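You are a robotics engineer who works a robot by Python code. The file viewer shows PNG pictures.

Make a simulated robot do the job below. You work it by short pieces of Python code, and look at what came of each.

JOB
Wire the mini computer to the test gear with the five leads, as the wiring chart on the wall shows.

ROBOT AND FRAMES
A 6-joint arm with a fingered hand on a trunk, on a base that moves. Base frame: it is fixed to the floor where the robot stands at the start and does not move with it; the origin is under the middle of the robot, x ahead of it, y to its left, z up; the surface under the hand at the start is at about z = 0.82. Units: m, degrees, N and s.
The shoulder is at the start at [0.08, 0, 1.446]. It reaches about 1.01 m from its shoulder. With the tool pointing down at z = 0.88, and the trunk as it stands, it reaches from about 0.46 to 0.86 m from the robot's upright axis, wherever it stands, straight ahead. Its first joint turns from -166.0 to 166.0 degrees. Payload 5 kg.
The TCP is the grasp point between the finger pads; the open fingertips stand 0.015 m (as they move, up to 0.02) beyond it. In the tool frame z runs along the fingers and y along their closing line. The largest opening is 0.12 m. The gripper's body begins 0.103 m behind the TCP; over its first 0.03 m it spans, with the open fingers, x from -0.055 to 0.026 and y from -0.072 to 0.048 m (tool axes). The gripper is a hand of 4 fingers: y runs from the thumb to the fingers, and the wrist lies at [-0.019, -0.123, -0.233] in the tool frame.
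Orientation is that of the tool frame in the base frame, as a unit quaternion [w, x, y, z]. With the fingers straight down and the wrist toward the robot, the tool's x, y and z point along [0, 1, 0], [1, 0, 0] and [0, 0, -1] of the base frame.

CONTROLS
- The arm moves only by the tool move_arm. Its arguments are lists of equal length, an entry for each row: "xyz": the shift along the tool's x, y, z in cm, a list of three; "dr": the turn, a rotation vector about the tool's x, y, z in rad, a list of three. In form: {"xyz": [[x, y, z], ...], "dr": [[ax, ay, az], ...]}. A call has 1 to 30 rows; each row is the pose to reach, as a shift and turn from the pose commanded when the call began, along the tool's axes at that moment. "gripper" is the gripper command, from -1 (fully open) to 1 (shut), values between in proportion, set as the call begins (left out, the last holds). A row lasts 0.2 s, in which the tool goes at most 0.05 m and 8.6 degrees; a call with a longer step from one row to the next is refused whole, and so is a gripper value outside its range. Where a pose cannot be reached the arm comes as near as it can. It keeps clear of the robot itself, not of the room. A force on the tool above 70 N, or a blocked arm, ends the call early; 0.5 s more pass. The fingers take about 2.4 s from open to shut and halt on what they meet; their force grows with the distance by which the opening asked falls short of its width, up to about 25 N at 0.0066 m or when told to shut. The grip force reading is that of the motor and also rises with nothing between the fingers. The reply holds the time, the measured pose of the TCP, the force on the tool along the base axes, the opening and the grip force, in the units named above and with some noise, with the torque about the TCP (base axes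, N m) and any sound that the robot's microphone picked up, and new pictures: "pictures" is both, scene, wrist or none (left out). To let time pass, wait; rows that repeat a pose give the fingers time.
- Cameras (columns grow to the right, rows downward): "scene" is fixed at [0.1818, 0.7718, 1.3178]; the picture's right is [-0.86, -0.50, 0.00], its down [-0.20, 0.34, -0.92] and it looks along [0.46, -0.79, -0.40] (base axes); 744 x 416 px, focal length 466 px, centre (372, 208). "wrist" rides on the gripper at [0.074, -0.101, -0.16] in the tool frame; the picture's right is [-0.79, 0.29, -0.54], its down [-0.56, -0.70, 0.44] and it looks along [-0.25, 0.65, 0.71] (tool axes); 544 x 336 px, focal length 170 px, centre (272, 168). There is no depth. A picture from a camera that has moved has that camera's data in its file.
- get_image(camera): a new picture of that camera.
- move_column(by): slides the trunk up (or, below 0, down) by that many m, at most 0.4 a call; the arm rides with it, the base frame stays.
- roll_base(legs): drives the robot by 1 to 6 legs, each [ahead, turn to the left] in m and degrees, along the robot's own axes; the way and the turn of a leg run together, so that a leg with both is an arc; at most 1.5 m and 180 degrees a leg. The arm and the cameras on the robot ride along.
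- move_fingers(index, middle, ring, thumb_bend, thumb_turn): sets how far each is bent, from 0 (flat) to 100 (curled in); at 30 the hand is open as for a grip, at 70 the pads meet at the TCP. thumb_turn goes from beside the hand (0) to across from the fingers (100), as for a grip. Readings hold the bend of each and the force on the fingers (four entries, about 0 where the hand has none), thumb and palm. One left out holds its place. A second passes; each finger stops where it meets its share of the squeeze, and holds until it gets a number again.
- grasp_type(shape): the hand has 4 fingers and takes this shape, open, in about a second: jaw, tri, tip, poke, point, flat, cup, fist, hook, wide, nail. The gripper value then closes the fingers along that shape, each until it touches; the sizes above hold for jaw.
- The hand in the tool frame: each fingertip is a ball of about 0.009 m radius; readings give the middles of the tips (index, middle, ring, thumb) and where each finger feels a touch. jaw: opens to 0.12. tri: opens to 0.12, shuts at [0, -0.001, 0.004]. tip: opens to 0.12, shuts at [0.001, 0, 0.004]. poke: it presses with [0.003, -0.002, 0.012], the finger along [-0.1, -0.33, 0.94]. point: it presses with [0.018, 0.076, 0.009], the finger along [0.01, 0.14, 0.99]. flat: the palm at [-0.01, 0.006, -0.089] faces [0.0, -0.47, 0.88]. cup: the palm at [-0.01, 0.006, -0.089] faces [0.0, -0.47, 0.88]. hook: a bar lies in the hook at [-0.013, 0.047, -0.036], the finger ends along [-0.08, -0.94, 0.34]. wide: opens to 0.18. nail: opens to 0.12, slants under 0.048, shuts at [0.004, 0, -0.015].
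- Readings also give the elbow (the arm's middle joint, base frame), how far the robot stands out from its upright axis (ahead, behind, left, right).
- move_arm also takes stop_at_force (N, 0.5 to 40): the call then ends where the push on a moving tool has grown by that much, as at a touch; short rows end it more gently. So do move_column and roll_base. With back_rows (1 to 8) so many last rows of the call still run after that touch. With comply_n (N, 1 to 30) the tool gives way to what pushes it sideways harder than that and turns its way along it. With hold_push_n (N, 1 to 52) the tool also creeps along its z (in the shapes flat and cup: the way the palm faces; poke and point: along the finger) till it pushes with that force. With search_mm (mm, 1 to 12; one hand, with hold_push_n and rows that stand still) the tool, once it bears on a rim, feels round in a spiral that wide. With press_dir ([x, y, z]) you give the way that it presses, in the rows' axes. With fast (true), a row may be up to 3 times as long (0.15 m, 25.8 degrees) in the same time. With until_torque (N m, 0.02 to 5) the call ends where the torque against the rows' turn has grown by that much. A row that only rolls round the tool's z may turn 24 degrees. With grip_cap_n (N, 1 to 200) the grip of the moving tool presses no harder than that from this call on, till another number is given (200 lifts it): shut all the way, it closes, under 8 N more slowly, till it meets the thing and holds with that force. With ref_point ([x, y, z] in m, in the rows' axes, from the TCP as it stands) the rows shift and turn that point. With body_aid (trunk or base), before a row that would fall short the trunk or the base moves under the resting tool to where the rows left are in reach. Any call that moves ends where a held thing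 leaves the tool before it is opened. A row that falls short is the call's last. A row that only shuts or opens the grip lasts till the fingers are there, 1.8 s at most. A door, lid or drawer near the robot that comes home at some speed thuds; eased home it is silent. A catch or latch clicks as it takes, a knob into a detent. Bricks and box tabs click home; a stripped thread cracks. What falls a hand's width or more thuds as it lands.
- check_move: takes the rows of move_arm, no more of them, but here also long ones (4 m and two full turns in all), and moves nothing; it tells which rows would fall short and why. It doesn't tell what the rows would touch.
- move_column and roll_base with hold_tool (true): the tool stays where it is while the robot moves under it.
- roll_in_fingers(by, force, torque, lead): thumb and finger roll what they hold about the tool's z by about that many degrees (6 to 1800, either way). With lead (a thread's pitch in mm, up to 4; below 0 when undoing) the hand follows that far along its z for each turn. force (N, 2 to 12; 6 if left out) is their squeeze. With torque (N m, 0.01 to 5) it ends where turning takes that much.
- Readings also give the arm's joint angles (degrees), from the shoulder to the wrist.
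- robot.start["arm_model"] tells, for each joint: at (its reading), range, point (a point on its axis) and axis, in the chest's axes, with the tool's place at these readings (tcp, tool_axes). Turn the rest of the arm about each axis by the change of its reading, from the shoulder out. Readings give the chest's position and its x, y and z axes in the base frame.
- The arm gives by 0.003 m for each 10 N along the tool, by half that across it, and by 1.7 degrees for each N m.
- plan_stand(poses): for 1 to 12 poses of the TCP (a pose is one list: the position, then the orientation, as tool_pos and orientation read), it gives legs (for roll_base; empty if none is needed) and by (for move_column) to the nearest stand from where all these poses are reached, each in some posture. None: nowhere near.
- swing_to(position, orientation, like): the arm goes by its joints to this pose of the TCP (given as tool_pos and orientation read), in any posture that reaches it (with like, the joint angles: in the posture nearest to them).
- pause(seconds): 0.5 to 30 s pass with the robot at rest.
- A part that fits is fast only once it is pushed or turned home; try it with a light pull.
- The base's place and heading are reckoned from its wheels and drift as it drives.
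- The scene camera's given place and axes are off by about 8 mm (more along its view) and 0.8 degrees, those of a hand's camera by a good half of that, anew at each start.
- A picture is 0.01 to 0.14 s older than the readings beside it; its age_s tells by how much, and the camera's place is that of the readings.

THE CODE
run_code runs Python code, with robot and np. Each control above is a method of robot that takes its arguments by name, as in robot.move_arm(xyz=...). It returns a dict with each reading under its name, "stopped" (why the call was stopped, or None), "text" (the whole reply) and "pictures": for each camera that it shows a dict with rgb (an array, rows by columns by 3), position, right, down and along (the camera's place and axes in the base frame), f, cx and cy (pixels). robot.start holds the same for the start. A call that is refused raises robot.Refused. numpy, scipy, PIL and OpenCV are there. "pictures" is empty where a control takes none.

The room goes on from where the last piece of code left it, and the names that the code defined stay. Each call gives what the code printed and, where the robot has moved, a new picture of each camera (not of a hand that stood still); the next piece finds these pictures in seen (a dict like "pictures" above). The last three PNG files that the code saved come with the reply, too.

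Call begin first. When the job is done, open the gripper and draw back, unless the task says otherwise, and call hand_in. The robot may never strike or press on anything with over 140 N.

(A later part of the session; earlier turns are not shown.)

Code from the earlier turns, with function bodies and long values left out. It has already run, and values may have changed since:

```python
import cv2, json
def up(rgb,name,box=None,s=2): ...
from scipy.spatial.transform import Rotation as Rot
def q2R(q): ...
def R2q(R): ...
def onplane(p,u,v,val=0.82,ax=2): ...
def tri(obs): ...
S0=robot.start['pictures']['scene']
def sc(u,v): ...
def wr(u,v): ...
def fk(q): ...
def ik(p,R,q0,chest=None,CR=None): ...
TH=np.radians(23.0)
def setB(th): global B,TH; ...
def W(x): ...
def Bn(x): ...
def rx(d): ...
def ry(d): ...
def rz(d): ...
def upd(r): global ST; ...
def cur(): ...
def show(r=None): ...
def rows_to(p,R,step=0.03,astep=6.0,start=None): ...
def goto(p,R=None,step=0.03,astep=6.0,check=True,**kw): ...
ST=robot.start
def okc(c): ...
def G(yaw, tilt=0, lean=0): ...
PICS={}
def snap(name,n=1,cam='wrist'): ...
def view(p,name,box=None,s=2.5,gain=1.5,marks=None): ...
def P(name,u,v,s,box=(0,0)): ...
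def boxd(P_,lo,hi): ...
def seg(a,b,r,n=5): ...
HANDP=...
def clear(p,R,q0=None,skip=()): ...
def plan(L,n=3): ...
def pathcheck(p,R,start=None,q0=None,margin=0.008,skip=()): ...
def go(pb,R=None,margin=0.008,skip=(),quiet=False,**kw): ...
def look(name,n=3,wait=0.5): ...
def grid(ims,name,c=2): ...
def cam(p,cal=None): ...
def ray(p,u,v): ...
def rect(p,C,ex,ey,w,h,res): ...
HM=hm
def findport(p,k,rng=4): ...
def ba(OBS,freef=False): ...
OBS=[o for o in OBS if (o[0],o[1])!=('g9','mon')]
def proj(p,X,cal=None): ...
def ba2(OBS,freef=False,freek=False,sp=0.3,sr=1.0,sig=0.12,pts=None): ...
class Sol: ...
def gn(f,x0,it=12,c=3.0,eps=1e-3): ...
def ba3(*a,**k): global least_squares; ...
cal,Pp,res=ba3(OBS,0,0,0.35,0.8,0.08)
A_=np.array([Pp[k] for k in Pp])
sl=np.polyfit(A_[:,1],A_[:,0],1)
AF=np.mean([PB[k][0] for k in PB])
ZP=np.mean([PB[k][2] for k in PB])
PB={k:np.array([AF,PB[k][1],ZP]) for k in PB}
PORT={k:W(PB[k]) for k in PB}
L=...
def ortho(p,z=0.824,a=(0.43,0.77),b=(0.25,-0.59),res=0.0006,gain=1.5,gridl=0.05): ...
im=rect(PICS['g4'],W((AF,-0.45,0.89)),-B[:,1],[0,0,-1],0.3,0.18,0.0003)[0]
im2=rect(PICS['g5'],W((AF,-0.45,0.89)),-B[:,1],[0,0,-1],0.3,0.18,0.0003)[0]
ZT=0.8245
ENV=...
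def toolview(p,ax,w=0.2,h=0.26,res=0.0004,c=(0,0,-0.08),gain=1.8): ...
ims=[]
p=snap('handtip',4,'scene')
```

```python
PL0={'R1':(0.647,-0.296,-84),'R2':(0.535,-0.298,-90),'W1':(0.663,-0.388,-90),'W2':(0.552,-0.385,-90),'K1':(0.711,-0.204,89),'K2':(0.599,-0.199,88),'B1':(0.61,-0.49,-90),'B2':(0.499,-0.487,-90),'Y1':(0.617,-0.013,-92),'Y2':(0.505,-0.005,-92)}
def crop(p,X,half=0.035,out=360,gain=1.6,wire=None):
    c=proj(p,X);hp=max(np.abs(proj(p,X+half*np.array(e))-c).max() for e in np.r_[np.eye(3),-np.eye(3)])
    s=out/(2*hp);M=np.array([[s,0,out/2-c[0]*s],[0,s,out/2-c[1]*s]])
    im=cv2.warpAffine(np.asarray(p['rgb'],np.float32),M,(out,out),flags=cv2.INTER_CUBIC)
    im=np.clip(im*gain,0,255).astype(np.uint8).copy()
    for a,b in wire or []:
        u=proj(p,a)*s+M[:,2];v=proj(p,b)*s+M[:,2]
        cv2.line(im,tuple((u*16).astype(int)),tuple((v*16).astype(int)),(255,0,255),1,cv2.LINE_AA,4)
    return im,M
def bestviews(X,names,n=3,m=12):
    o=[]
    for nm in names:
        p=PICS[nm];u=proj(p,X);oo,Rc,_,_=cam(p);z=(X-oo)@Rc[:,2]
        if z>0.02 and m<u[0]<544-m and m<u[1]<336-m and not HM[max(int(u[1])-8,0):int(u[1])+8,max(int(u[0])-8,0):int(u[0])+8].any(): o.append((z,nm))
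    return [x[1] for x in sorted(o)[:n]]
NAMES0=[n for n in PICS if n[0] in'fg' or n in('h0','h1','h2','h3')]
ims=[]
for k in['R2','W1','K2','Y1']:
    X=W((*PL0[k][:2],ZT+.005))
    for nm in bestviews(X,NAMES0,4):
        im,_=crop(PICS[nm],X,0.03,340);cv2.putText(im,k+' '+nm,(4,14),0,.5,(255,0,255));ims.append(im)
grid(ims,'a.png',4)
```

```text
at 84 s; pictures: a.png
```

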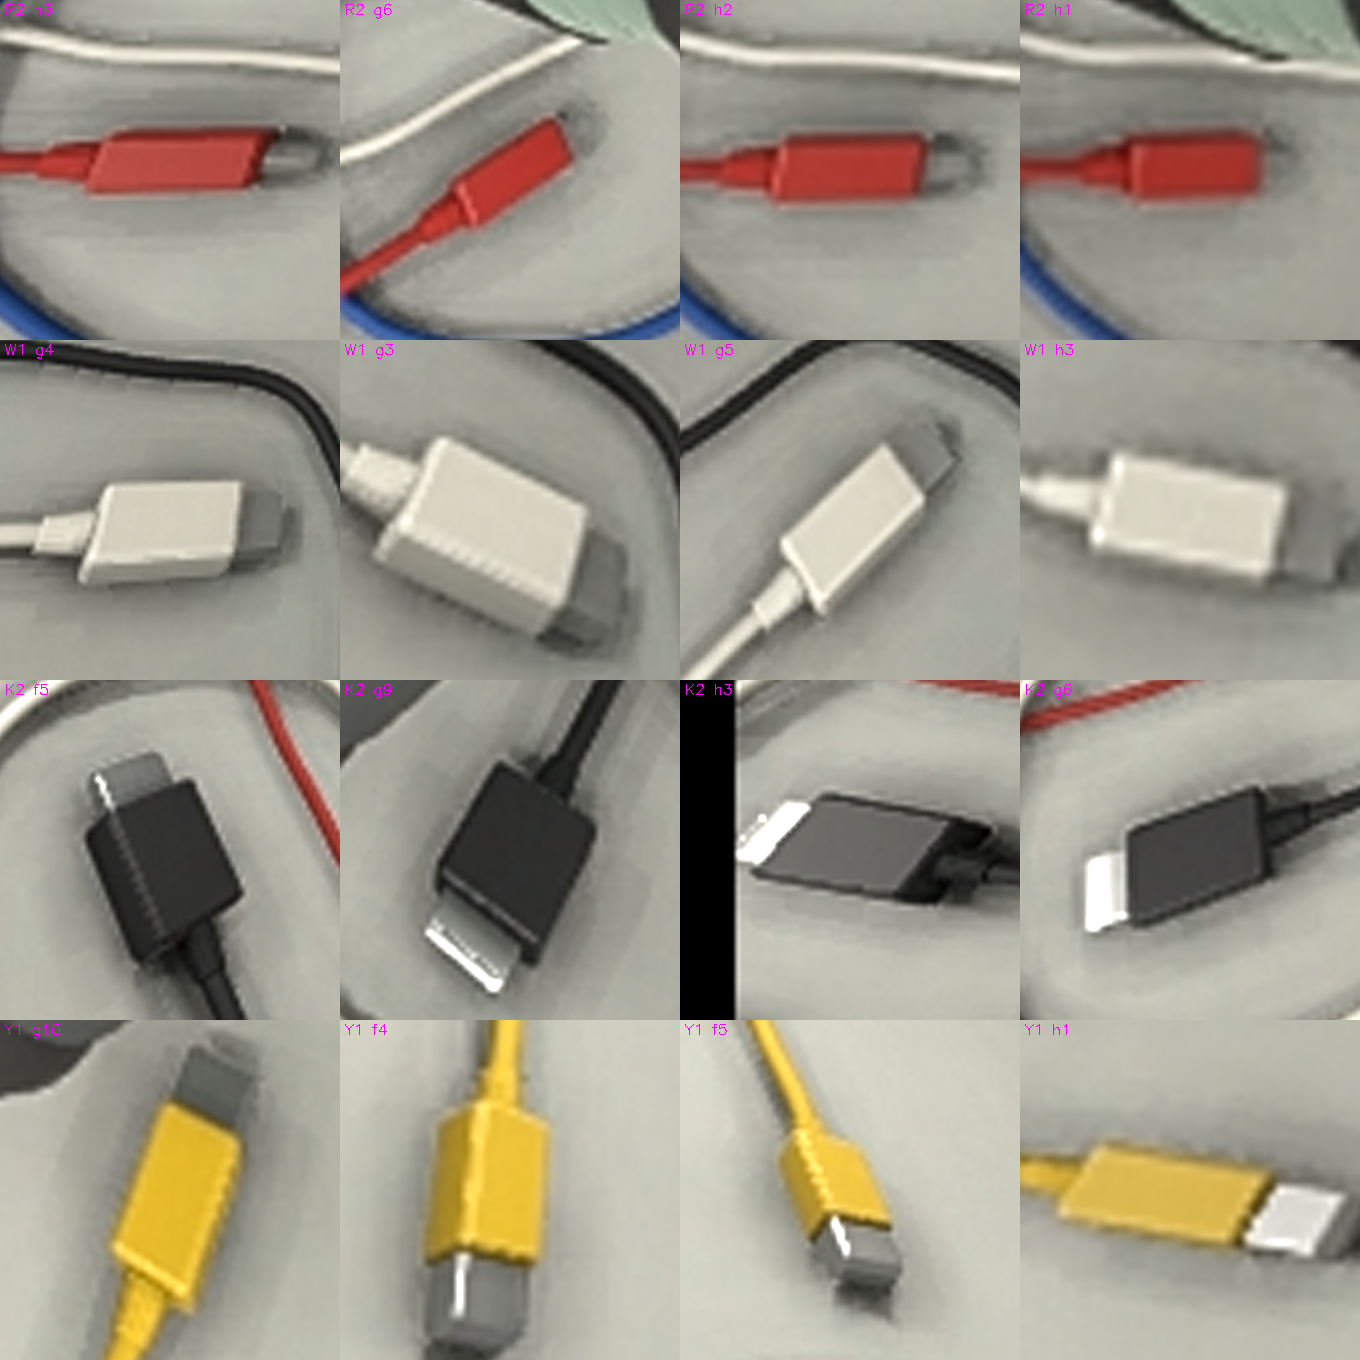

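```python
# plug frame: origin at body centre, x toward the nose, z up. dims: L,W,H,nL,nW,nH (mm)
DIM={'R':[27,10.5,10.5,10,5.5,5.5],'W':[27,16,8.5,11,12,4.5],'B':[27,16,8.5,11,12,4.5],'K':[28,20,10,9,14,4.5],'Y':[27,15,12,13,11.7,8]}
def boxedges(c,h,R,t,o):
    # visible edges of a box (centre c, half h, in plug frame), seen from o
    ol=R.T@(o-t)-c;E=[]
    for ax in range(3):
        i,j=[(1,2),(0,2),(0,1)][ax]
        for si in(-1,1):
            for sj in(-1,1):
                vi=si*ol[i]>h[i];vj=sj*ol[j]>h[j]
                if vi or vj:
                    a=np.zeros(3);a[i]=si*h[i];a[j]=sj*h[j];b=a.copy();a[ax]=-h[ax];b[ax]=h[ax]
                    E.append((a/h,b/h,vi!=vj,ax))
    return E
def parts(d):
    d=np.array(d)/1000
    return [(np.zeros(3),d[:3]/2),(np.array([d[0]/2+d[3]/2,0,0]),d[3:]/2)]
def wire(t,R,d,o):
    return [(t+R@(c+a*h),t+R@(c+b*h)) for c,h in parts(d) for a,b,s,ax in boxedges(c,h,R,t,o)]
def hit(o,X,c,h):
    dd=X-o
    with np.errstate(divide='ignore',invalid='ignore'):
        t1=(c-h-o)/dd;t2=(c+h-o)/dd
    lo=np.minimum(t1,t2).max(1);hi=np.maximum(t1,t2).min(1)
    return (lo<hi)&(lo<1)&(hi>0)
def edgepts(p,t,R,d,rng,mask=None,nose=True,inner=False):
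    o=cam(p)[0];ol=R.T@(o-t);img=np.asarray(p['rgb'],np.float32);out=[];pa=parts(d)
    img=np.sqrt(img+8)
    for pi,(c,h) in enumerate(pa):
        if pi and not nose: continue
        for a,b,sil,ax in boxedges(c,h,R,t,o):
            if not sil and not inner and not(pi==0 and a[0]>0 and b[0]>0): continue
            if pi==1 and ax!=0 and a[0]<0: continue
            ua,ub=proj(p,t+R@(c+a*h)),proj(p,t+R@(c+b*h));ln=np.linalg.norm(ub-ua)
            if ln<2.5: continue
            s=np.linspace(.15,.85,int(min(max(2,ln/1.5),14)))[:,None];N=a+(b-a)*s;Xl=c+N*h
            ok=np.ones(len(s),bool)
            if pi==1: ok&=~hit(ol,Xl,*pa[0])
            else: ok&=~hit(ol,Xl,*pa[1])
            ok&=~hit(ol,Xl,np.array([-d[0]/2000-0.012,0,0]),np.array([0.012,.004,.004]))
            if pi==0 and a[0]<0 and b[0]<0: ok&=~hit(ol,ol+(Xl-ol)*1.3,np.array([-d[0]/2000-0.012,0,0]),np.array([0.012,.004,.004]))
            u=proj(p,t+Xl@R.T);n=np.array([(ub-ua)[1],-(ub-ua)[0]])/ln
            ok&=(u[:,0]>3)&(u[:,1]>3)&(u[:,0]<img.shape[1]-4)&(u[:,1]<img.shape[0]-4)
            ss=np.arange(-rng-.5,rng+.51,0.125)
            for k in np.where(ok)[0]:
                if mask is not None and mask[int(round(u[k,1])),int(round(u[k,0]))]: continue
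                q=(u[k]+ss[:,None]*n).astype(np.float32)
                pr=cv2.remap(img,q[None,:,0],q[None,:,1],cv2.INTER_CUBIC)[0]
                df=pr[8:]-pr[:-8];lum=df.mean(1,keepdims=True);g=np.sqrt((lum[:,0]**2)+3*((df-lum)**2).mean(1));sm=ss[4:-4]
                j=(g*np.exp(-.5*(sm/(rng*1.0))**2)).argmax()
                while 0<j<len(g)-1 and (g[j+1]>g[j] or g[j-1]>g[j]): j+=1 if g[j+1]>g[j] else -1
                if j in(0,len(g)-1) or g[j]<0.35: continue
                out.append((pi,N[k],u[k]+sm[j]*n,n,min(g[j]/1.5,1)*(0.6 if pi else 1)))
    return out
def fitplug(ps,t,R,d,sig,freedim=False,masks=None,rngs=(3,2,1.5,1,1),nose=True,inner=False,Rs=None,verbose=True):
    # sig: prior sd for (tx,ty,tz [mm], rx,ry,rz [deg]) in the plug's first frame
    t0,R0,d0=np.array(t),np.array(R),np.array(d,float);x=np.zeros(12)
    def un(x): return t0+R0@x[:3]/1000,R0@Rot.from_rotvec(np.radians(x[3:6])).as_matrix(),d0+x[6:]
    sg=np.r_[sig,[2 if freedim else 1e-3]*6]
    for rng in rngs:
        t,R,d=un(x);E=[edgepts(p,t,R,d,rng,(masks[i] if masks else (HM if p['rgb'].shape[1]<600 else None)),nose,inner) for i,p in enumerate(ps)]
        EE=[(p,)+tuple(np.array(z) for z in zip(*e)) for p,e in zip(ps,E) if e]
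        def f(x):
            t,R,d=un(x);pa=parts(d);C=np.array([a[0] for a in pa]);H=np.array([a[1] for a in pa])
            return np.r_[np.concatenate([((proj(p,t+(C[pi]+N*H[pi])@R.T)-u)*n).sum(1)*w/0.4 for p,pi,N,u,n,w in EE]),x/sg]
        s=gn(f,x,it=6,c=1.0);x=s.x
    sd=np.sqrt(np.diag(np.linalg.inv(s.jac.T@s.jac)))
    t,R,d=un(x)
    if verbose: print('fit n',[len(e) for e in E],'med',np.median(np.abs(s.fun[:-12])).round(2),'dx',x[:6].round(1),'sd',sd[:6].round(2))
    return t,R,d
def eul(R): return Rot.from_matrix(B.T@R).as_euler('ZYX',degrees=True)
PL={};ims=[]
for k in PL0:
    a,b,y=PL0[k];d=DIM[k[0]];X=W((a,b,ZT+d[2]/2000));nm=bestviews(X,NAMES0,7)
    t,R,d=fitplug([PICS[n] for n in nm],X,B@rz(y),d,[4,4,2,1,1,6],True,verbose=False)
    PL[k]=(t,R,d);print(k,nm,Bn(t),eul(R).round(1),d.round(1),'bottom',round(t[2]-d[2]/2000,4))
    for n in nm[:2]:
        im,_=crop(PICS[n],t,0.03,280,wire=wire(t,R,d,cam(PICS[n])[0]));cv2.putText(im,k+' '+n,(4,14),0,.5,(255,0,255));ims.append(im)
grid(ims,'a.png',5)
```

```text
R1 ['g3', 'g2', 'g7', 'f5', 'h3', 'g6', 'h2'] [ 0.6455 -0.2954  0.829 ] [-82.1  -0.1   0.1] [27.9  9.3 15.1 10.8  2.8 11.5] bottom 0.8214
R2 ['h3', 'g6', 'h2', 'h1', 'h0', 'f1'] [ 0.5351 -0.297   0.8227] [-87.7   0.3  -1.6] [29.9  9.8 18.   8.4  8.4  4. ] bottom 0.8137
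W1 ['g4', 'g3', 'g5', 'h3', 'h2'] [ 0.6617 -0.3873  0.8285] [-91.7   0.5   0.6] [27.7 15.1  1.   9.9 11.6  2.6] bottom 0.828
W2 ['h3', 'h0'] [ 0.5528 -0.3849  0.8293] [-92.6   0.1  -0. ] [27.  15.1  1.3  9.7 13.2  4.7] bottom 0.8286
K1 ['g3', 'g2', 'g1', 'h3', 'g6', 'f5', 'g0'] [ 0.7087 -0.2052  0.8267] [85.1 -0.2 -0.8] [26.5 18.2  9.3  9.2 11.6  2.6] bottom 0.8221
K2 ['f5', 'g9', 'h3', 'g6', 'h2', 'h1'] [ 0.5983 -0.2004  0.827 ] [85.6  3.4 -1.5] [27.1 19.8  6.6  8.8 13.5  4.9] bottom 0.8237
B1 ['g10'] [ 0.61   -0.4868  0.8253] [-86.7   0.4   0. ] [25.9 14.8  7.5  9.5 12.   2.2] bottom 0.8215
B2 ['h3', 'h2', 'g6', 'h1', 'g8', 'g10'] [ 0.5001 -0.4859  0.825 ] [-90.7   0.4  -0.1] [26.9 15.2  7.5 10.1 12.  -0. ] bottom 0.8213
Y1 ['g10', 'f4', 'f5', 'h1', 'h0', 'f2'] [ 0.616  -0.0125  0.8258] [-93.2  -1.3   0. ] [26.6 12.4 11.3 14.6 13.2 -5.8] bottom 0.8202
Y2 ['h1', 'f0', 'h0', 'f1'] [ 0.506  -0.0054  0.8271] [-95.1   0.3   1.5] [25.2 13.3  8.9 12.  10.5  8.3] bottom 0.8226
at 84 s; pictures: a.png
```

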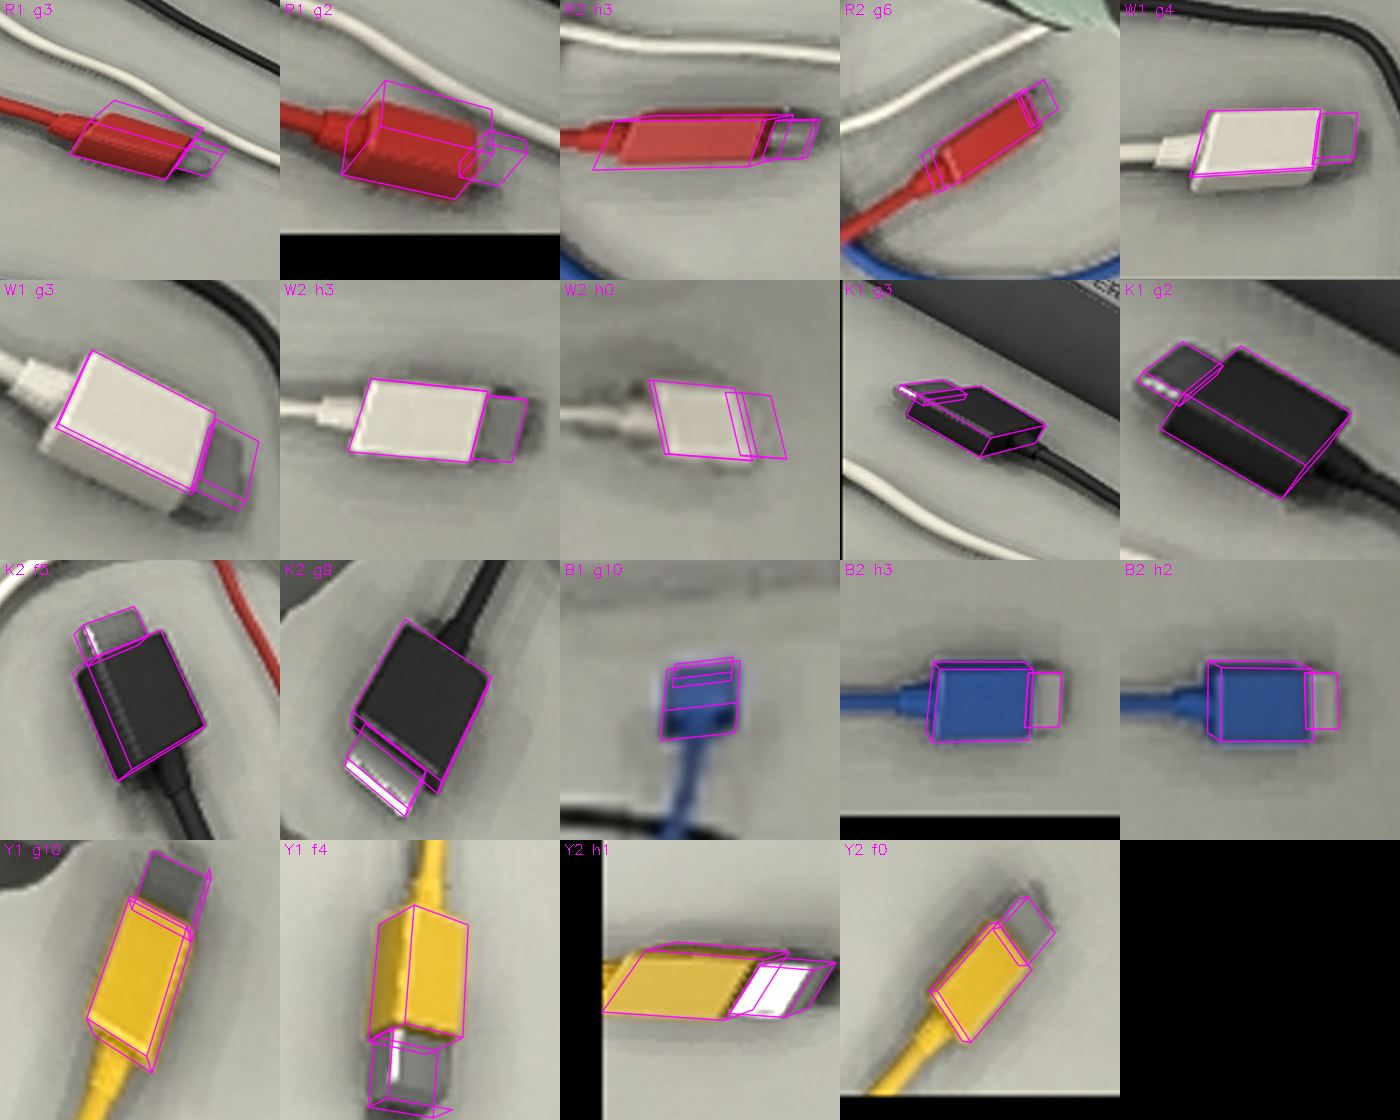

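```python
ZT=0.821;ENV['table']=((0.46,-0.6,0.5),(0.9,0.9,ZT))
DIM={'R':[27,10,10,10,5.5,5.5],'W':[27,15.5,8,10,12,4.5],'B':[27,15.5,8,10,12,4.5],'K':[27,19.5,10,9,14,4.5],'Y':[27,14,11.5,13,11.7,8]}
ims=[]
for k in PL0:
    d=DIM[k[0]];X=PL[k][0].copy();X[2]=ZT+d[2]/2000;nm=bestviews(X,NAMES0,7)
    t,R,d=fitplug([PICS[n] for n in nm],X,B@rz(eul(PL[k][1])[0]),d,[3,3,1,.5,.5,4],False,rngs=(2,1.5,1),verbose=False)
    t,R,d=fitplug([PICS[n] for n in nm],t,R,d,[1,1,1,.5,.5,2],True,rngs=(.8,.8),verbose=False)
    PL[k]=(t,R,d);print(k,Bn(t),eul(R).round(1),d.round(1),'bottom',round(t[2]-d[2]/2000,4))
    for n in nm[:1]:
        im,_=crop(PICS[n],t,0.03,280,wire=wire(t,R,d,cam(PICS[n])[0]));cv2.putText(im,k+' '+n,(4,14),0,.5,(255,0,255));ims.append(im)
grid(ims,'a.png',5)
grid([ortho(PICS[n],0.823,(0.48,0.72),(-0.12,-0.52),0.0006,gridl=0) for n in('h2','h3')],'b.png',2)
```

```text
R1 [ 0.6461 -0.2956  0.8257] [-82.8  -0.5  -0.2] [27.2 10.4  8.7  9.7  4.9  5.2] bottom 0.8213
R2 [ 0.5354 -0.2987  0.8255] [-85.9  -0.2  -0.6] [26.7  9.9 12.5  9.4  6.4  5.5] bottom 0.8192
W1 [ 0.6633 -0.3878  0.8228] [-91.2  -0.1   0.3] [26.7 13.9 10.  10.7 11.7  4.7] bottom 0.8178
W2 [ 0.5527 -0.3849  0.8258] [-92.   -0.1  -0.5] [27.  15.   7.9  9.7 12.1  4.5] bottom 0.8218
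K1 [ 0.7098 -0.2053  0.8259] [86.3  0.9  6.3] [26.8 20.7  9.2  9.  13.8  4.9] bottom 0.8213
K2 [ 0.5983 -0.2006  0.8259] [85.6  5.8 -0.8] [26.9 19.6  9.7  8.7 13.4  4.7] bottom 0.8211
B1 [ 0.61   -0.4871  0.8252] [-86.5   0.2   0. ] [26.6 14.8  7.1 10.  12.   4.5] bottom 0.8217
B2 [ 0.5001 -0.486   0.8249] [-90.5   0.5  -0.2] [26.9 15.2  7.4  9.7 11.5  2.4] bottom 0.8212
Y1 [ 0.6162 -0.012   0.8254] [-94.1  -0.2   6. ] [27.  13.4 10.5 12.9 11.9  8.1] bottom 0.8202
Y2 [ 0.506  -0.0048  0.8263] [-92.8  -0.2  -0.6] [26.6 13.8 10.4 13.4 11.5  8.4] bottom 0.8211
at 84 s; pictures: a.png, b.png
```

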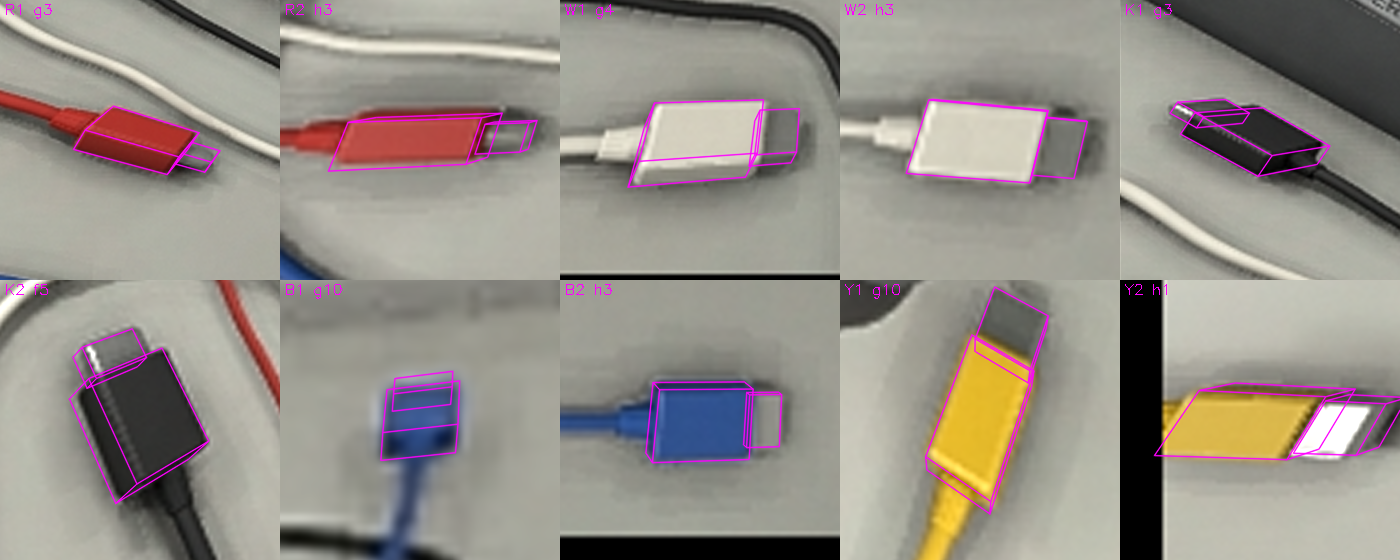

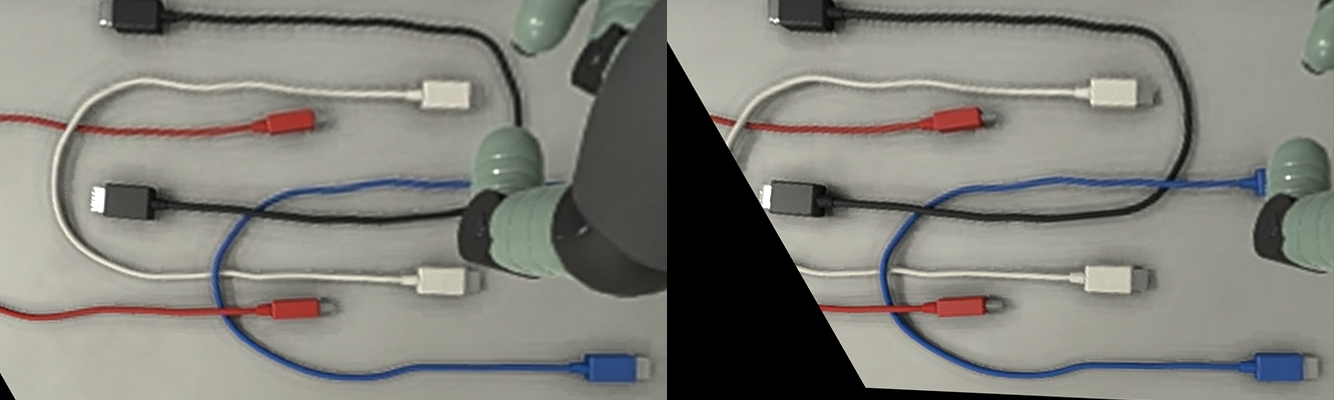

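```python
DIM={'R':[27,10,9.5,10,5.5,5.5],'W':[27,15,7.5,10,12,4.5],'B':[27,15,7.5,10,12,4.5],'K':[27,19.5,9.7,9,13.8,4.6],'Y':[27,13.7,10.7,13,11.7,8]}
# hand model for the tip shape
HANDP['tips']=np.array([[0.001,0.017,0.004,0.009],[0.0,-0.017,0.004,0.009]])
HANDP['index']=np.array(seg((0.001,0.017,0.004),(0.004,0.028,-0.012),0.0095,2)[1:]+seg((0.004,0.033,-0.025),(0.006,0.038,-0.04),0.0105,2)+seg((0.008,0.038,-0.055),(0.012,0.037,-0.095),0.012))
HANDP['thumb']=np.array(seg((0,-0.025,-0.008),(0,-0.032,-0.022),0.011,2)+seg((0.0,-0.038,-0.04),(0.003,-0.043,-0.06),0.013,2)+seg((0.003,-0.04,-0.075),(0.003,-0.035,-0.12),0.018,3))
HANDP['curled']=np.array(seg((-0.012,0.004,-0.037),(-0.012,0.036,-0.037),0.0105,3)+seg((-0.034,0.0,-0.048),(-0.036,0.036,-0.046),0.0105,3)+[[-0.036,0.036,-0.07,0.012]])
def multi_ik(pb,R,dz=0):
    ch=np.array(ST['chest position'])+[0,0,dz];p=W(pb);out=[]
    for q5 in(-120,-60,0,60,120):
        for q7 in(-150,-50,50,150):
            q,e,el,w=ik(p,R,[-np.degrees(np.arctan2(p[1],p[0])),30,0,70,q5,-80,q7],ch)
            if e<1 and not any(np.abs(q-o).max()<5 for o in out): out.append(q.round())
    return out
for k in['R1','R2','W1','B1','B2','Y1','Y2']:
    pb=Bn(PL[k][0])+[0,0,0.008]
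    for tl in(20,35):
        print(k,tl,[(dz,multi_ik(pb,G(-90,tl),dz)) for dz in(0.11,)])
```

```text
R1 20 [(0.11, [])]
R1 35 [(0.11, [])]
R2 20 [(0.11, [])]
R2 35 [(0.11, [])]
W1 20 [(0.11, [])]
W1 35 [(0.11, [])]
B1 20 [(0.11, [])]
B1 35 [(0.11, [])]
B2 20 [(0.11, [])]
B2 35 [(0.11, [])]
Y1 20 [(0.11, [])]
Y1 35 [(0.11, [])]
Y2 20 [(0.11, [])]
Y2 35 [(0.11, [])]
at 84 s; pictures: none, as the robot has not moved
```

```python
def meas(n=3):
    ps=[];qs=[];Fs=[];Ts=[];fts=[]
    for i in range(n):
        r=upd(robot.pause(seconds=0.5));ps.append(r['tool_pos']);qs.append(q2R(r['orientation']));Fs.append(r['force']);Ts.append(r['wrist_torque']);fts.append(r['fingertips'])
    ST['tool_pos']=list(np.mean(ps,0));ST['orientation']=R2q(Rot.from_matrix(qs).mean().as_matrix());ST['force']=list(np.mean(Fs,0));ST['wrist_torque']=list(np.mean(Ts,0));ST['fingertips']=np.mean(fts,0).round(4).tolist()
    return np.array(ps)
def fine(pb,R,it=2,tol=0.0004):
    for i in range(it):
        upd(robot.pause(seconds=0.5));meas(3);p0,R0=cur()
        if np.linalg.norm(p0-W(pb))<tol and Rot.from_matrix(R0.T@R).magnitude()<0.004: return
        goto(W(pb),R,check=False)
    upd(robot.pause(seconds=0.5));meas(2)
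def grip(w,**kw):
    g=1-2*w/0.1195
    return upd(robot.move_arm(xyz=[[0,0,0]]*2,dr=[[0,0,0]]*2,gripper=float(np.clip(g,-1,1)),**kw))
def shift(db,n=1,**kw):
    d=cur()[1].T@W(db)*100
    return upd(robot.move_arm(xyz=[list(d*(i+1)/n) for i in range(n)],dr=[[0,0,0]]*n,**kw))
def tipmid():
    f=np.array(ST['fingertips']);return (f[0]+f[3])/2
TIPM=np.array([0.0007,-0.001,0.004])
def grasp_pose(t,yaw,cfg,tilt,back=0.002,h=0.009):
    R=G(yaw,tilt) if cfg>0 else G(yaw+180,-tilt)
    pb=Bn(t)-back*np.array([np.cos(np.radians(yaw)),np.sin(np.radians(yaw)),0]);pb[2]=ZT+h
    return pb-Bn(R@TIPM),R
grip(0.027)
go((0.52,0.1,1.05),G(90,0,0),quiet=True)
pb,R=grasp_pose(PL['Y2'][0],-92.8,-1,30)
plan([(pb,R)],4)
go(pb+[0,0,0.04],R);ps=meas(8);print(ps.std(0),ST['fingertips'],ST['gripper_width'],ST['force'])
fine(pb+[0,0,0.02],R);show()
p=snap('t',3);s=snap('ts',3,'scene')
t,Rp,d=PL['Y2'];d=DIM['Y']
grid([crop(p,t,0.05,600,wire=wire(t,Rp,d,cam(p)[0]))[0],crop(s,t,0.05,600,wire=wire(t,Rp,d,cam(s)[0]))[0]],'a.png')
```

```text
[ 0.507 -0.001  0.834] [-45.  -5.   0. 103. -40. -74.  18.] err 0.0 [(-0.0, 'tips', 'table'), (0.009, 'thumb', 'table'), (0.012, 'index', 'table'), (0.04, 'curled', 'table')]
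t 93.6 pB [ 0.506  -0.004   0.8734] F [0.4 0.3 0.3] T [0.05 0.01 0.01] w 0.0225 gf 0.1 ff [0.1, 0.1, 0.0, 0.0, 0.0, 0.0] q [-45.0, -5.0, 0.0, 109.4, -39.5, -79.5, 13.8] elbB [ 0.078 -0.031  1.039] stop None
[0. 0. 0.] [[0.0005, 0.0223, 0.0047], [-0.0122, -0.0036, -0.0558], [-0.0332, -0.0074, -0.0665], [0.0004, -0.0238, 0.0043]] 0.0225 [np.float64(-0.1875), np.float64(-0.12500000000000006), np.float64(-0.037500000000000006)]
t 104.6 pB [ 0.5054 -0.0015  0.8519] F [-0.2  0.   0.2] T [ 0.    0.   -0.01] w 0.0225 gf 0.1 ff [0.1, 0.0, 0.1, 0.0, 0.1, 0.1] q [-45.1, -5.6, 0.0, 106.5, -40.0, -76.5, 16.7] elbB [ 0.073 -0.03   1.038] stop None
at 105 s; pictures: scene, wrist, a.png
```

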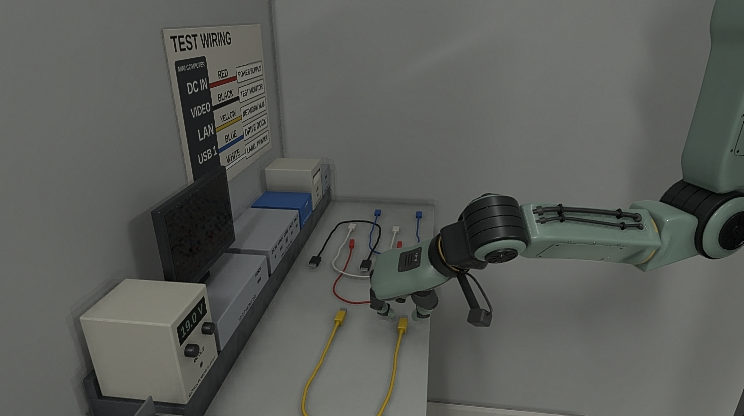

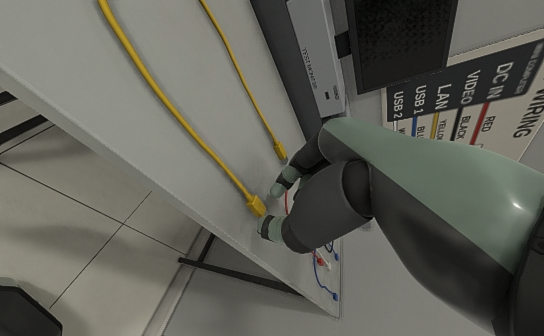

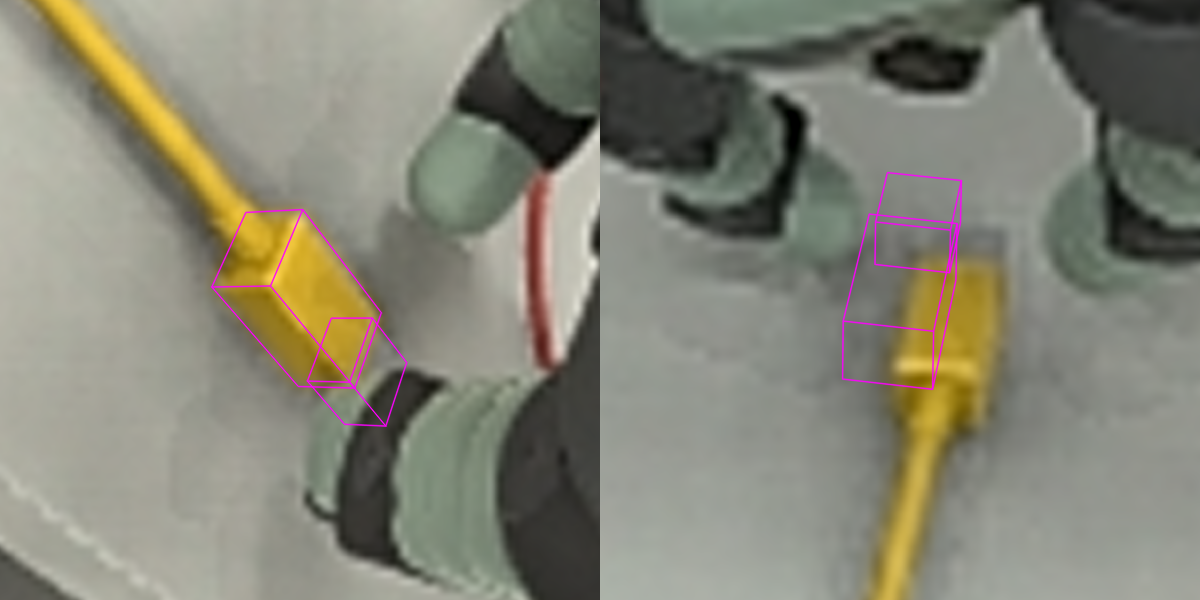

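```python
def st():
    upd(robot.pause(seconds=0.5));return Bn(ST['tool_pos'])*1000
a=st();print(a)
for db in[(0,0,0),(0,0,0),(0,0,.002),(0,0,.002),(0,0,.002),(0,0,-.002),(0,0,-.002),(.002,0,0),(.002,0,0),(-.002,0,0),(-.002,0,0),(0,.001,0),(0,.001,0),(0,-.001,0),(0,-.001,0)]:
    r=shift(db);b0=Bn(r['tool_pos'])*1000;b=st();print(db,(b0-a).round(1),(b-a).round(1),ST['chest position'],ST['orientation']);a=b
print(ST['text'])
```

```text
[505.386   -1.5643 851.9   ]
(0, 0, 0) [0. 0. 0.] [0. 0. 0.] [0.0006, 0.001, 1.4461] [0.213, 0.561, 0.787, -0.147]
(0, 0, 0) [0. 0. 0.] [0. 0. 0.] [0.0006, 0.001, 1.4461] [0.213, 0.561, 0.787, -0.147]
(0, 0, 0.002) [ 1.2 -1.2  1.6] [ 1.2 -1.2  1.5] [0.0006, 0.001, 1.4461] [0.213, 0.561, 0.787, -0.147]
(0, 0, 0.002) [-0.6  0.8  3. ] [-0.6  0.8  3. ] [0.0006, 0.001, 1.4461] [0.214, 0.56, 0.787, -0.148]
(0, 0, 0.002) [ 0.2 -1.4  2.3] [ 0.3 -1.4  2.2] [0.0006, 0.001, 1.4461] [0.214, 0.56, 0.787, -0.147]
(0, 0, -0.002) [ 0.2  0.3 -1.9] [ 0.1  0.4 -1.9] [0.0006, 0.001, 1.4461] [0.214, 0.56, 0.787, -0.147]
(0, 0, -0.002) [-0.5  1.1 -2. ] [-0.4  1.  -1.8] [0.0006, 0.001, 1.4461] [0.214, 0.56, 0.787, -0.147]
(0.002, 0, 0) [ 2.7 -0.   0. ] [2.7 0.1 0.1] [0.0007, 0.001, 1.4461] [0.214, 0.56, 0.787, -0.147]
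(0.002, 0, 0) [ 2.1 -1.7 -0.3] [ 2.1 -1.6 -0.1] [0.0007, 0.001, 1.4461] [0.214, 0.56, 0.787, -0.147]
(-0.002, 0, 0) [-2.2 -0.2  1.4] [-2.3 -0.3  1.3] [0.0006, 0.001, 1.4461] [0.214, 0.56, 0.787, -0.148]
(-0.002, 0, 0) [-2.8 -0.  -0.8] [-2.8 -0.  -0.9] [0.0006, 0.001, 1.4461] [0.214, 0.56, 0.786, -0.148]
(0, 0.001, 0) [0.7 2.7 0.1] [0.7 2.6 0.1] [0.0006, 0.001, 1.4461] [0.214, 0.561, 0.786, -0.147]
(0, 0.001, 0) [-0.6  0.7 -0.4] [-0.5  0.6 -0.4] [0.0006, 0.001, 1.4461] [0.214, 0.56, 0.787, -0.147]
(0, -0.001, 0) [ 0.3 -1.5  1. ] [ 0.3 -1.4  1. ] [0.0006, 0.001, 1.4461] [0.214, 0.56, 0.787, -0.148]
(0, -0.001, 0) [ 2.  -0.4 -0.9] [ 2.  -0.4 -0.9] [0.0006, 0.001, 1.4461] [0.214, 0.56, 0.787, -0.148]
clock: 119.7
tool_pos: [0.4722, 0.1881, 0.8551]
orientation: [0.214, 0.56, 0.787, -0.148]
force: [0.3, 0.6, 0.8]
mean force: [0.21, 0.19, -0.01]
wrist_torque: [-0.03, -0.01, 0.0]
gripper_width: 0.0225
finger_force: 0.1
shape: tip
bend: [60.0, 93.0, 95.0, 62.0, 100.0]
finger forces: [0.0, 0.0, 0.0, 0.0, 0.0, 0.0]
fingertips: [[0.0005, 0.0223, 0.0047], [-0.0122, -0.0036, -0.0558], [-0.0332, -0.0074, -0.0665], [0.0004, -0.0238, 0.0043]]
joint angles: [-45.1, -5.5, 0.0, 106.8, -39.9, -76.7, 16.4]
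elbow: [0.0774, 0.0016, 1.037]
trunk travel left (down, up): [-0.725, 0.115]
robot x, y, heading: [0.0005, -0.0023, -0.1]
stands out: [0.521, 0.296, 0.338, 0.338]
chest position: [0.0006, 0.001, 1.4461]
chest axes: [[1.0, 0.0, 0.0], [0.0, 1.0, -0.0001], [0.0, 0.0001, 1.0]]
at 120 s; pictures: scene, wrist
```

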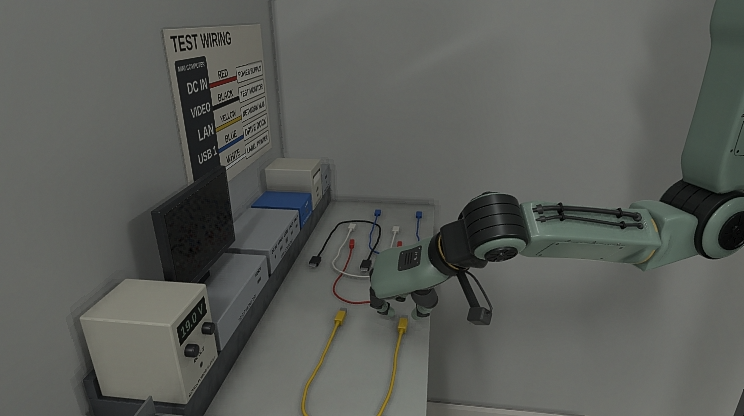

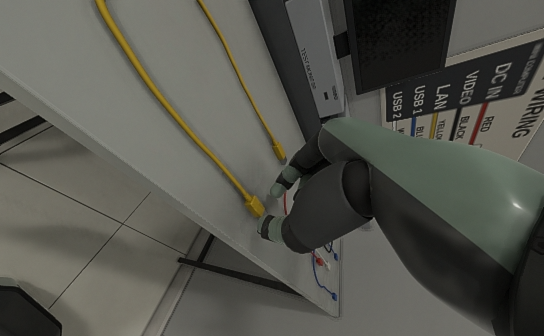

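```python
def trackpose(p0,p1,X):
    g0=np.clip(p0['rgb'].mean(2)*1.5,0,255).astype(np.uint8);g1=np.clip(p1['rgb'].mean(2)*1.5,0,255).astype(np.uint8)
    u=proj(p0,X).astype(np.float32).reshape(-1,1,2)
    v,s,_=cv2.calcOpticalFlowPyrLK(g0,g1,u,None,winSize=(15,15),maxLevel=1)
    return (v-u)[:,0],proj(p1,X)-proj(p0,X)
X=np.array([PL['Y2'][0],PL['Y1'][0],PORT['mon']])
p0=look('t0');a0=Bn(ST['tool_pos'])*1000
for db in[(0,0,.0001),(0,0,-.0001),(0,0,.001),(0,0,-.001),(0,0.003,0),(0,-0.003,0),(0,0,.01),(0,0,-.01)]:
    shift(db);p=look('t1');m,e=trackpose(p0,p,X);print(db,(Bn(ST['tool_pos'])*1000-a0).round(1),'seen',m.round(2).ravel(),'pred',e.round(2).ravel())
```

```text
(0, 0, 0.0001) [0.  0.1 0. ] seen [ 0.01 -0.02 -0.05 -0.02 -0.04  0.02] pred [ 0.    0.01 -0.    0.   -0.    0.  ]
(0, 0, -0.0001) [0. 0. 0.] seen [ 0.05 -0.14 -0.06 -0.1  -0.03  0.01] pred [ 0.    0.01 -0.    0.   -0.    0.  ]
(0, 0, 0.001) [-1.7 -1.7  1. ] seen [-0.6   0.25 -0.44  0.24 -0.48  0.13] pred [ 0.31 -1.52  0.13 -0.81 -0.07 -0.41]
(0, 0, -0.001) [-1.7 -1.7  1. ] seen [-0.51 -0.02 -0.49  0.03 -0.51  0.15] pred [ 0.33 -1.44  0.14 -0.75 -0.06 -0.34]
(0, 0.003, 0) [-3.   2.9  1. ] seen [ 0.29  0.66  0.18  0.9  -0.18  1.08] pred [0.79 0.41 0.4  0.87 0.02 1.42]
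(0, -0.003, 0) [-1.4  0.2 -0.1] seen [0.15 0.05 0.14 0.03 0.1  0.04] pred [ 0.57 -0.64  0.5  -0.41  0.53 -0.29]
(0, 0, 0.01) [-1.7  0.7  9.6] seen [-6.17 -0.08 -4.97  0.86 -5.03  1.4 ] pred [-5.46 -0.85 -4.53  0.5  -4.69  1.46]
(0, 0, -0.01) [-1.   0.5 -1.7] seen [ 0.    0.57  0.2   0.32  0.26 -0.04] pred [ 0.21 -0.9   0.22 -0.75  0.3  -0.69]
at 128 s; pictures: scene, wrist
```

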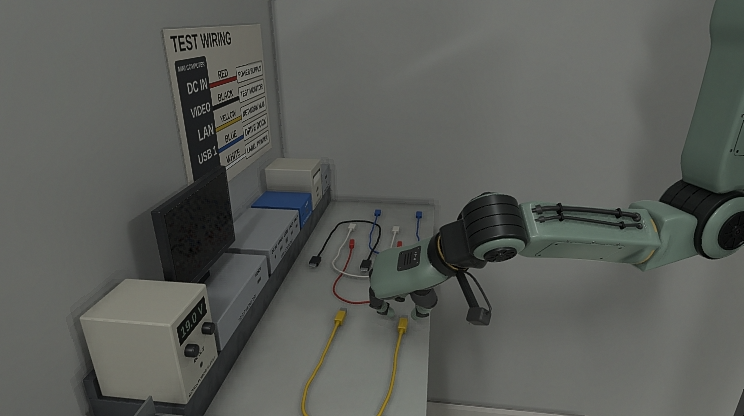

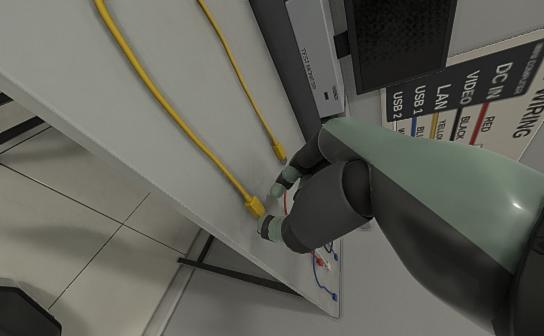

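```python
class C: pass
C.p=np.array(ST['tool_pos']);C.R=q2R(ST['orientation']);C.var=0.36;C.last=np.array(ST['tool_pos'])
def cur(): return C.p.copy(),C.R.copy()
def mpose(): return np.array(ST['tool_pos']),q2R(ST['orientation'])
def resync():
    C.p,C.R=mpose();C.var=0.5;C.last=C.p.copy()
def blend():
    p,R=mpose()
    if np.linalg.norm(p-C.last)<0.0004: return
    C.last=p.copy()
    if np.linalg.norm(p-C.p)>0.004: print('resync',Bn(p-C.p));resync();return
    k=C.var/(C.var+0.36);C.var*=1-k
    C.p=C.p+k*(p-C.p);C.R=C.R@Rot.from_rotvec(max(k,.5)*Rot.from_matrix(C.R.T@R).as_rotvec()).as_matrix()
def settle(t=0.5,b=True):
    upd(robot.pause(seconds=t))
    if b: blend()
def mv(xyz,dr,**kw):
    r=upd(robot.move_arm(xyz=[list(map(float,x)) for x in xyz],dr=[list(map(float,x)) for x in dr],**kw))
    d=np.array(xyz[-1])/100
    if r['stopped'] or 'hold_push_n' in kw or 'comply_n' in kw:
        r2=robot.pause(seconds=0.5);C.p,C.R=np.array(r2['tool_pos']),q2R(r2['orientation']);C.var=1.0;C.last=C.p.copy()
    else:
        C.p=C.p+C.R@d;C.R=C.R@Rot.from_rotvec(dr[-1]).as_matrix();C.var+=0.02+(np.linalg.norm(d)*4)**2+(np.linalg.norm(dr[-1])*1)**2
    for line in r['text'].split('\n'):
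        if any(w in line.lower() for w in('sound','click','thud','short','left the','slid','search','sank','snap','felt')): print('>>',line)
    return r
def goto(p,R=None,step=0.03,astep=6.0,check=True,**kw):
    if R is None: R=cur()[1]
    while True:
        xyz,dr=rows_to(p,R,step,astep);more=len(xyz)>30;xyz,dr=xyz[:30],dr[:30]
        if check:
            c=robot.check_move(xyz=xyz,dr=dr)
            if not okc(c): raise RuntimeError('check: '+c['text'])
        r=mv(xyz,dr,**kw)
        if r['stopped'] or not more: break
    if r['stopped']: print('STOPPED',r['stopped'])
    return r
def shift(db,n=1,**kw):
    d=cur()[1].T@W(db)*100
    return mv([d*(i+1)/n for i in range(n)],[[0,0,0]]*n,**kw)
def grip(w,n=2,**kw):
    return mv([[0,0,0]]*n,[[0,0,0]]*n,gripper=float(np.clip(1-2*w/0.1195,-1,1)),**kw)
def fine(pb,R,n=3,d=(0,0,0.003)):
    # small zig-zag so that several independent readings are averaged
    for i in range(n):
        goto(W(np.array(pb)+np.array(d)*(n-1-i)),R,check=False);settle()
def look(name,n=3,wait=0.5,cam='wrist',filt=True):
    if wait: settle(wait)
    p=snap(name,n,cam)
    if cam=='wrist' and filt: p['position']=p['position']+(C.p-np.array(ST['tool_pos']))
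    p['tool']=(C.p.copy(),mpose()[1])
    return p
def mf(t=1.0):
    settle(t,False);return Bn(ST['mean force'])
fine(pb+[0,0,0.015],R);print(Bn(C.p),pb)
goto(W(pb+[0,0,0.004]),R,step=0.005);settle();print(Bn(C.p),mf())
r=shift((0,0,-0.007),7,stop_at_force=2.5);print(r['text']);print(mf(),Bn(C.p)-pb)
```

```text
[ 0.5071 -0.0012  0.8489] [ 0.5072 -0.0015  0.8338]
[ 0.5075 -0.0013  0.8377] [ 0.0107 -0.1337  0.17  ]
clock: 135.1
tool_pos: [0.4706, 0.1876, 0.8363]
orientation: [0.208, 0.559, 0.788, -0.15]
force: [0.1, 0.5, 0.9]
wrist_torque: [0.02, -0.01, 0.01]
gripper_width: 0.0276
finger_force: 0.1
shape: tip
bend: [60.0, 93.0, 95.0, 62.0, 100.0]
finger forces: [0.0, 0.1, 0.1, 0.0, 0.1, 0.0]
fingertips: [[0.0003, 0.0234, 0.0055], [-0.0122, -0.0036, -0.0558], [-0.0332, -0.0074, -0.0665], [0.0004, -0.0238, 0.0043]]
joint angles: [-44.9, -5.4, 0.0, 103.8, -39.7, -74.7, 18.0]
elbow: [0.0766, -0.0016, 1.0365]
joints allow a turn about the tool's z of: [80.0, -120.0]
trunk travel left (down, up): [-0.725, 0.115]
robot x, y, heading: [0.0005, -0.0023, -0.1]
stands out: [0.521, 0.296, 0.338, 0.338]
chest position: [0.0005, 0.0009, 1.4461]
chest axes: [[1.0, 0.0, 0.0001], [0.0, 1.0, 0.0], [-0.0001, 0.0, 1.0]]
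stopped in row 6: the force on the tool changed by as much as was asked; the commanded pose now lies on the row's line, as far along as the tool got
[-0.0046  0.2823  0.31  ] [-0.0005 -0.0009  0.0026]
at 137 s; pictures: scene, wrist
```

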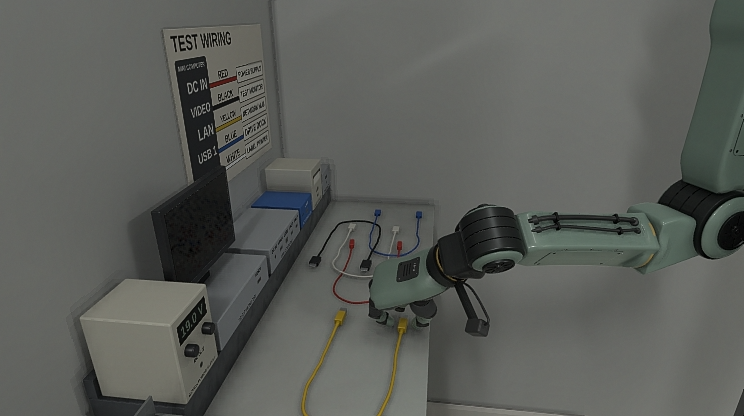

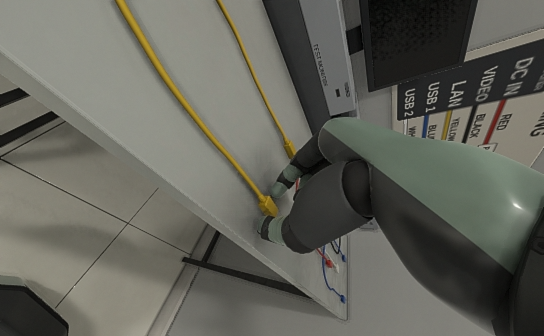

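```python
def brief(): print('pB',Bn(C.p).round(4),'F',Bn(ST.get('mean force',ST['force'])).round(1),'w',ST['gripper_width'],'gf',ST['finger_force'],'ff',ST['finger forces'],'tips',ST['fingertips'][0],ST['fingertips'][3])
shift((0,0,-0.0012));mf();brief()
grip(0,4,grip_cap_n=8);mf();brief()
grip(0,4,grip_cap_n=200);mf();brief()
pa=look('ta',3,filt=False)
shift((0,0,0.03),5);mf();brief()
p=look('t',3);s=look('ts',3,0,'scene')
def tcrop(p,half=0.04,out=500,**k): return crop(p,p['tool'][0],half,out,**k)[0]
grid([tcrop(pa),tcrop(p),tcrop(s)],'a.png',3)
```

```text
pB [ 0.5067 -0.0023  0.8352] F [-0.3 -0.1  3. ] w 0.0248 gf 0.0 ff [2.2, 0.1, 0.1, 0.1, 0.3, 0.1] tips [0.0003, 0.0234, 0.0055] [0.0004, -0.0238, 0.0043]
pB [ 0.5067 -0.0023  0.8352] F [ 1.  -0.4  4.1] w 0.007 gf 8.5 ff [12.3, 0.0, 0.1, 0.0, 7.9, 0.0] tips [0.0027, 0.0125, 0.0054] [-0.0006, -0.0151, 0.0041]
pB [ 0.5067 -0.0023  0.8352] F [ 1.1 -1.6  5.8] w 0.0057 gf 24.9 ff [29.1, 0.1, 0.0, 0.0, 23.1, 0.1] tips [0.0028, 0.0131, 0.0052] [0.0, -0.0135, 0.0031]
pB [ 0.507  -0.0016  0.8664] F [ 0.1 -0.  -0. ] w 0.0065 gf 11.4 ff [10.8, 0.0, 0.1, 0.0, 10.5, 0.0] tips [0.0021, 0.0124, 0.0064] [0.0016, -0.0142, 0.0024]
at 146 s; pictures: scene, wrist, a.png
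```

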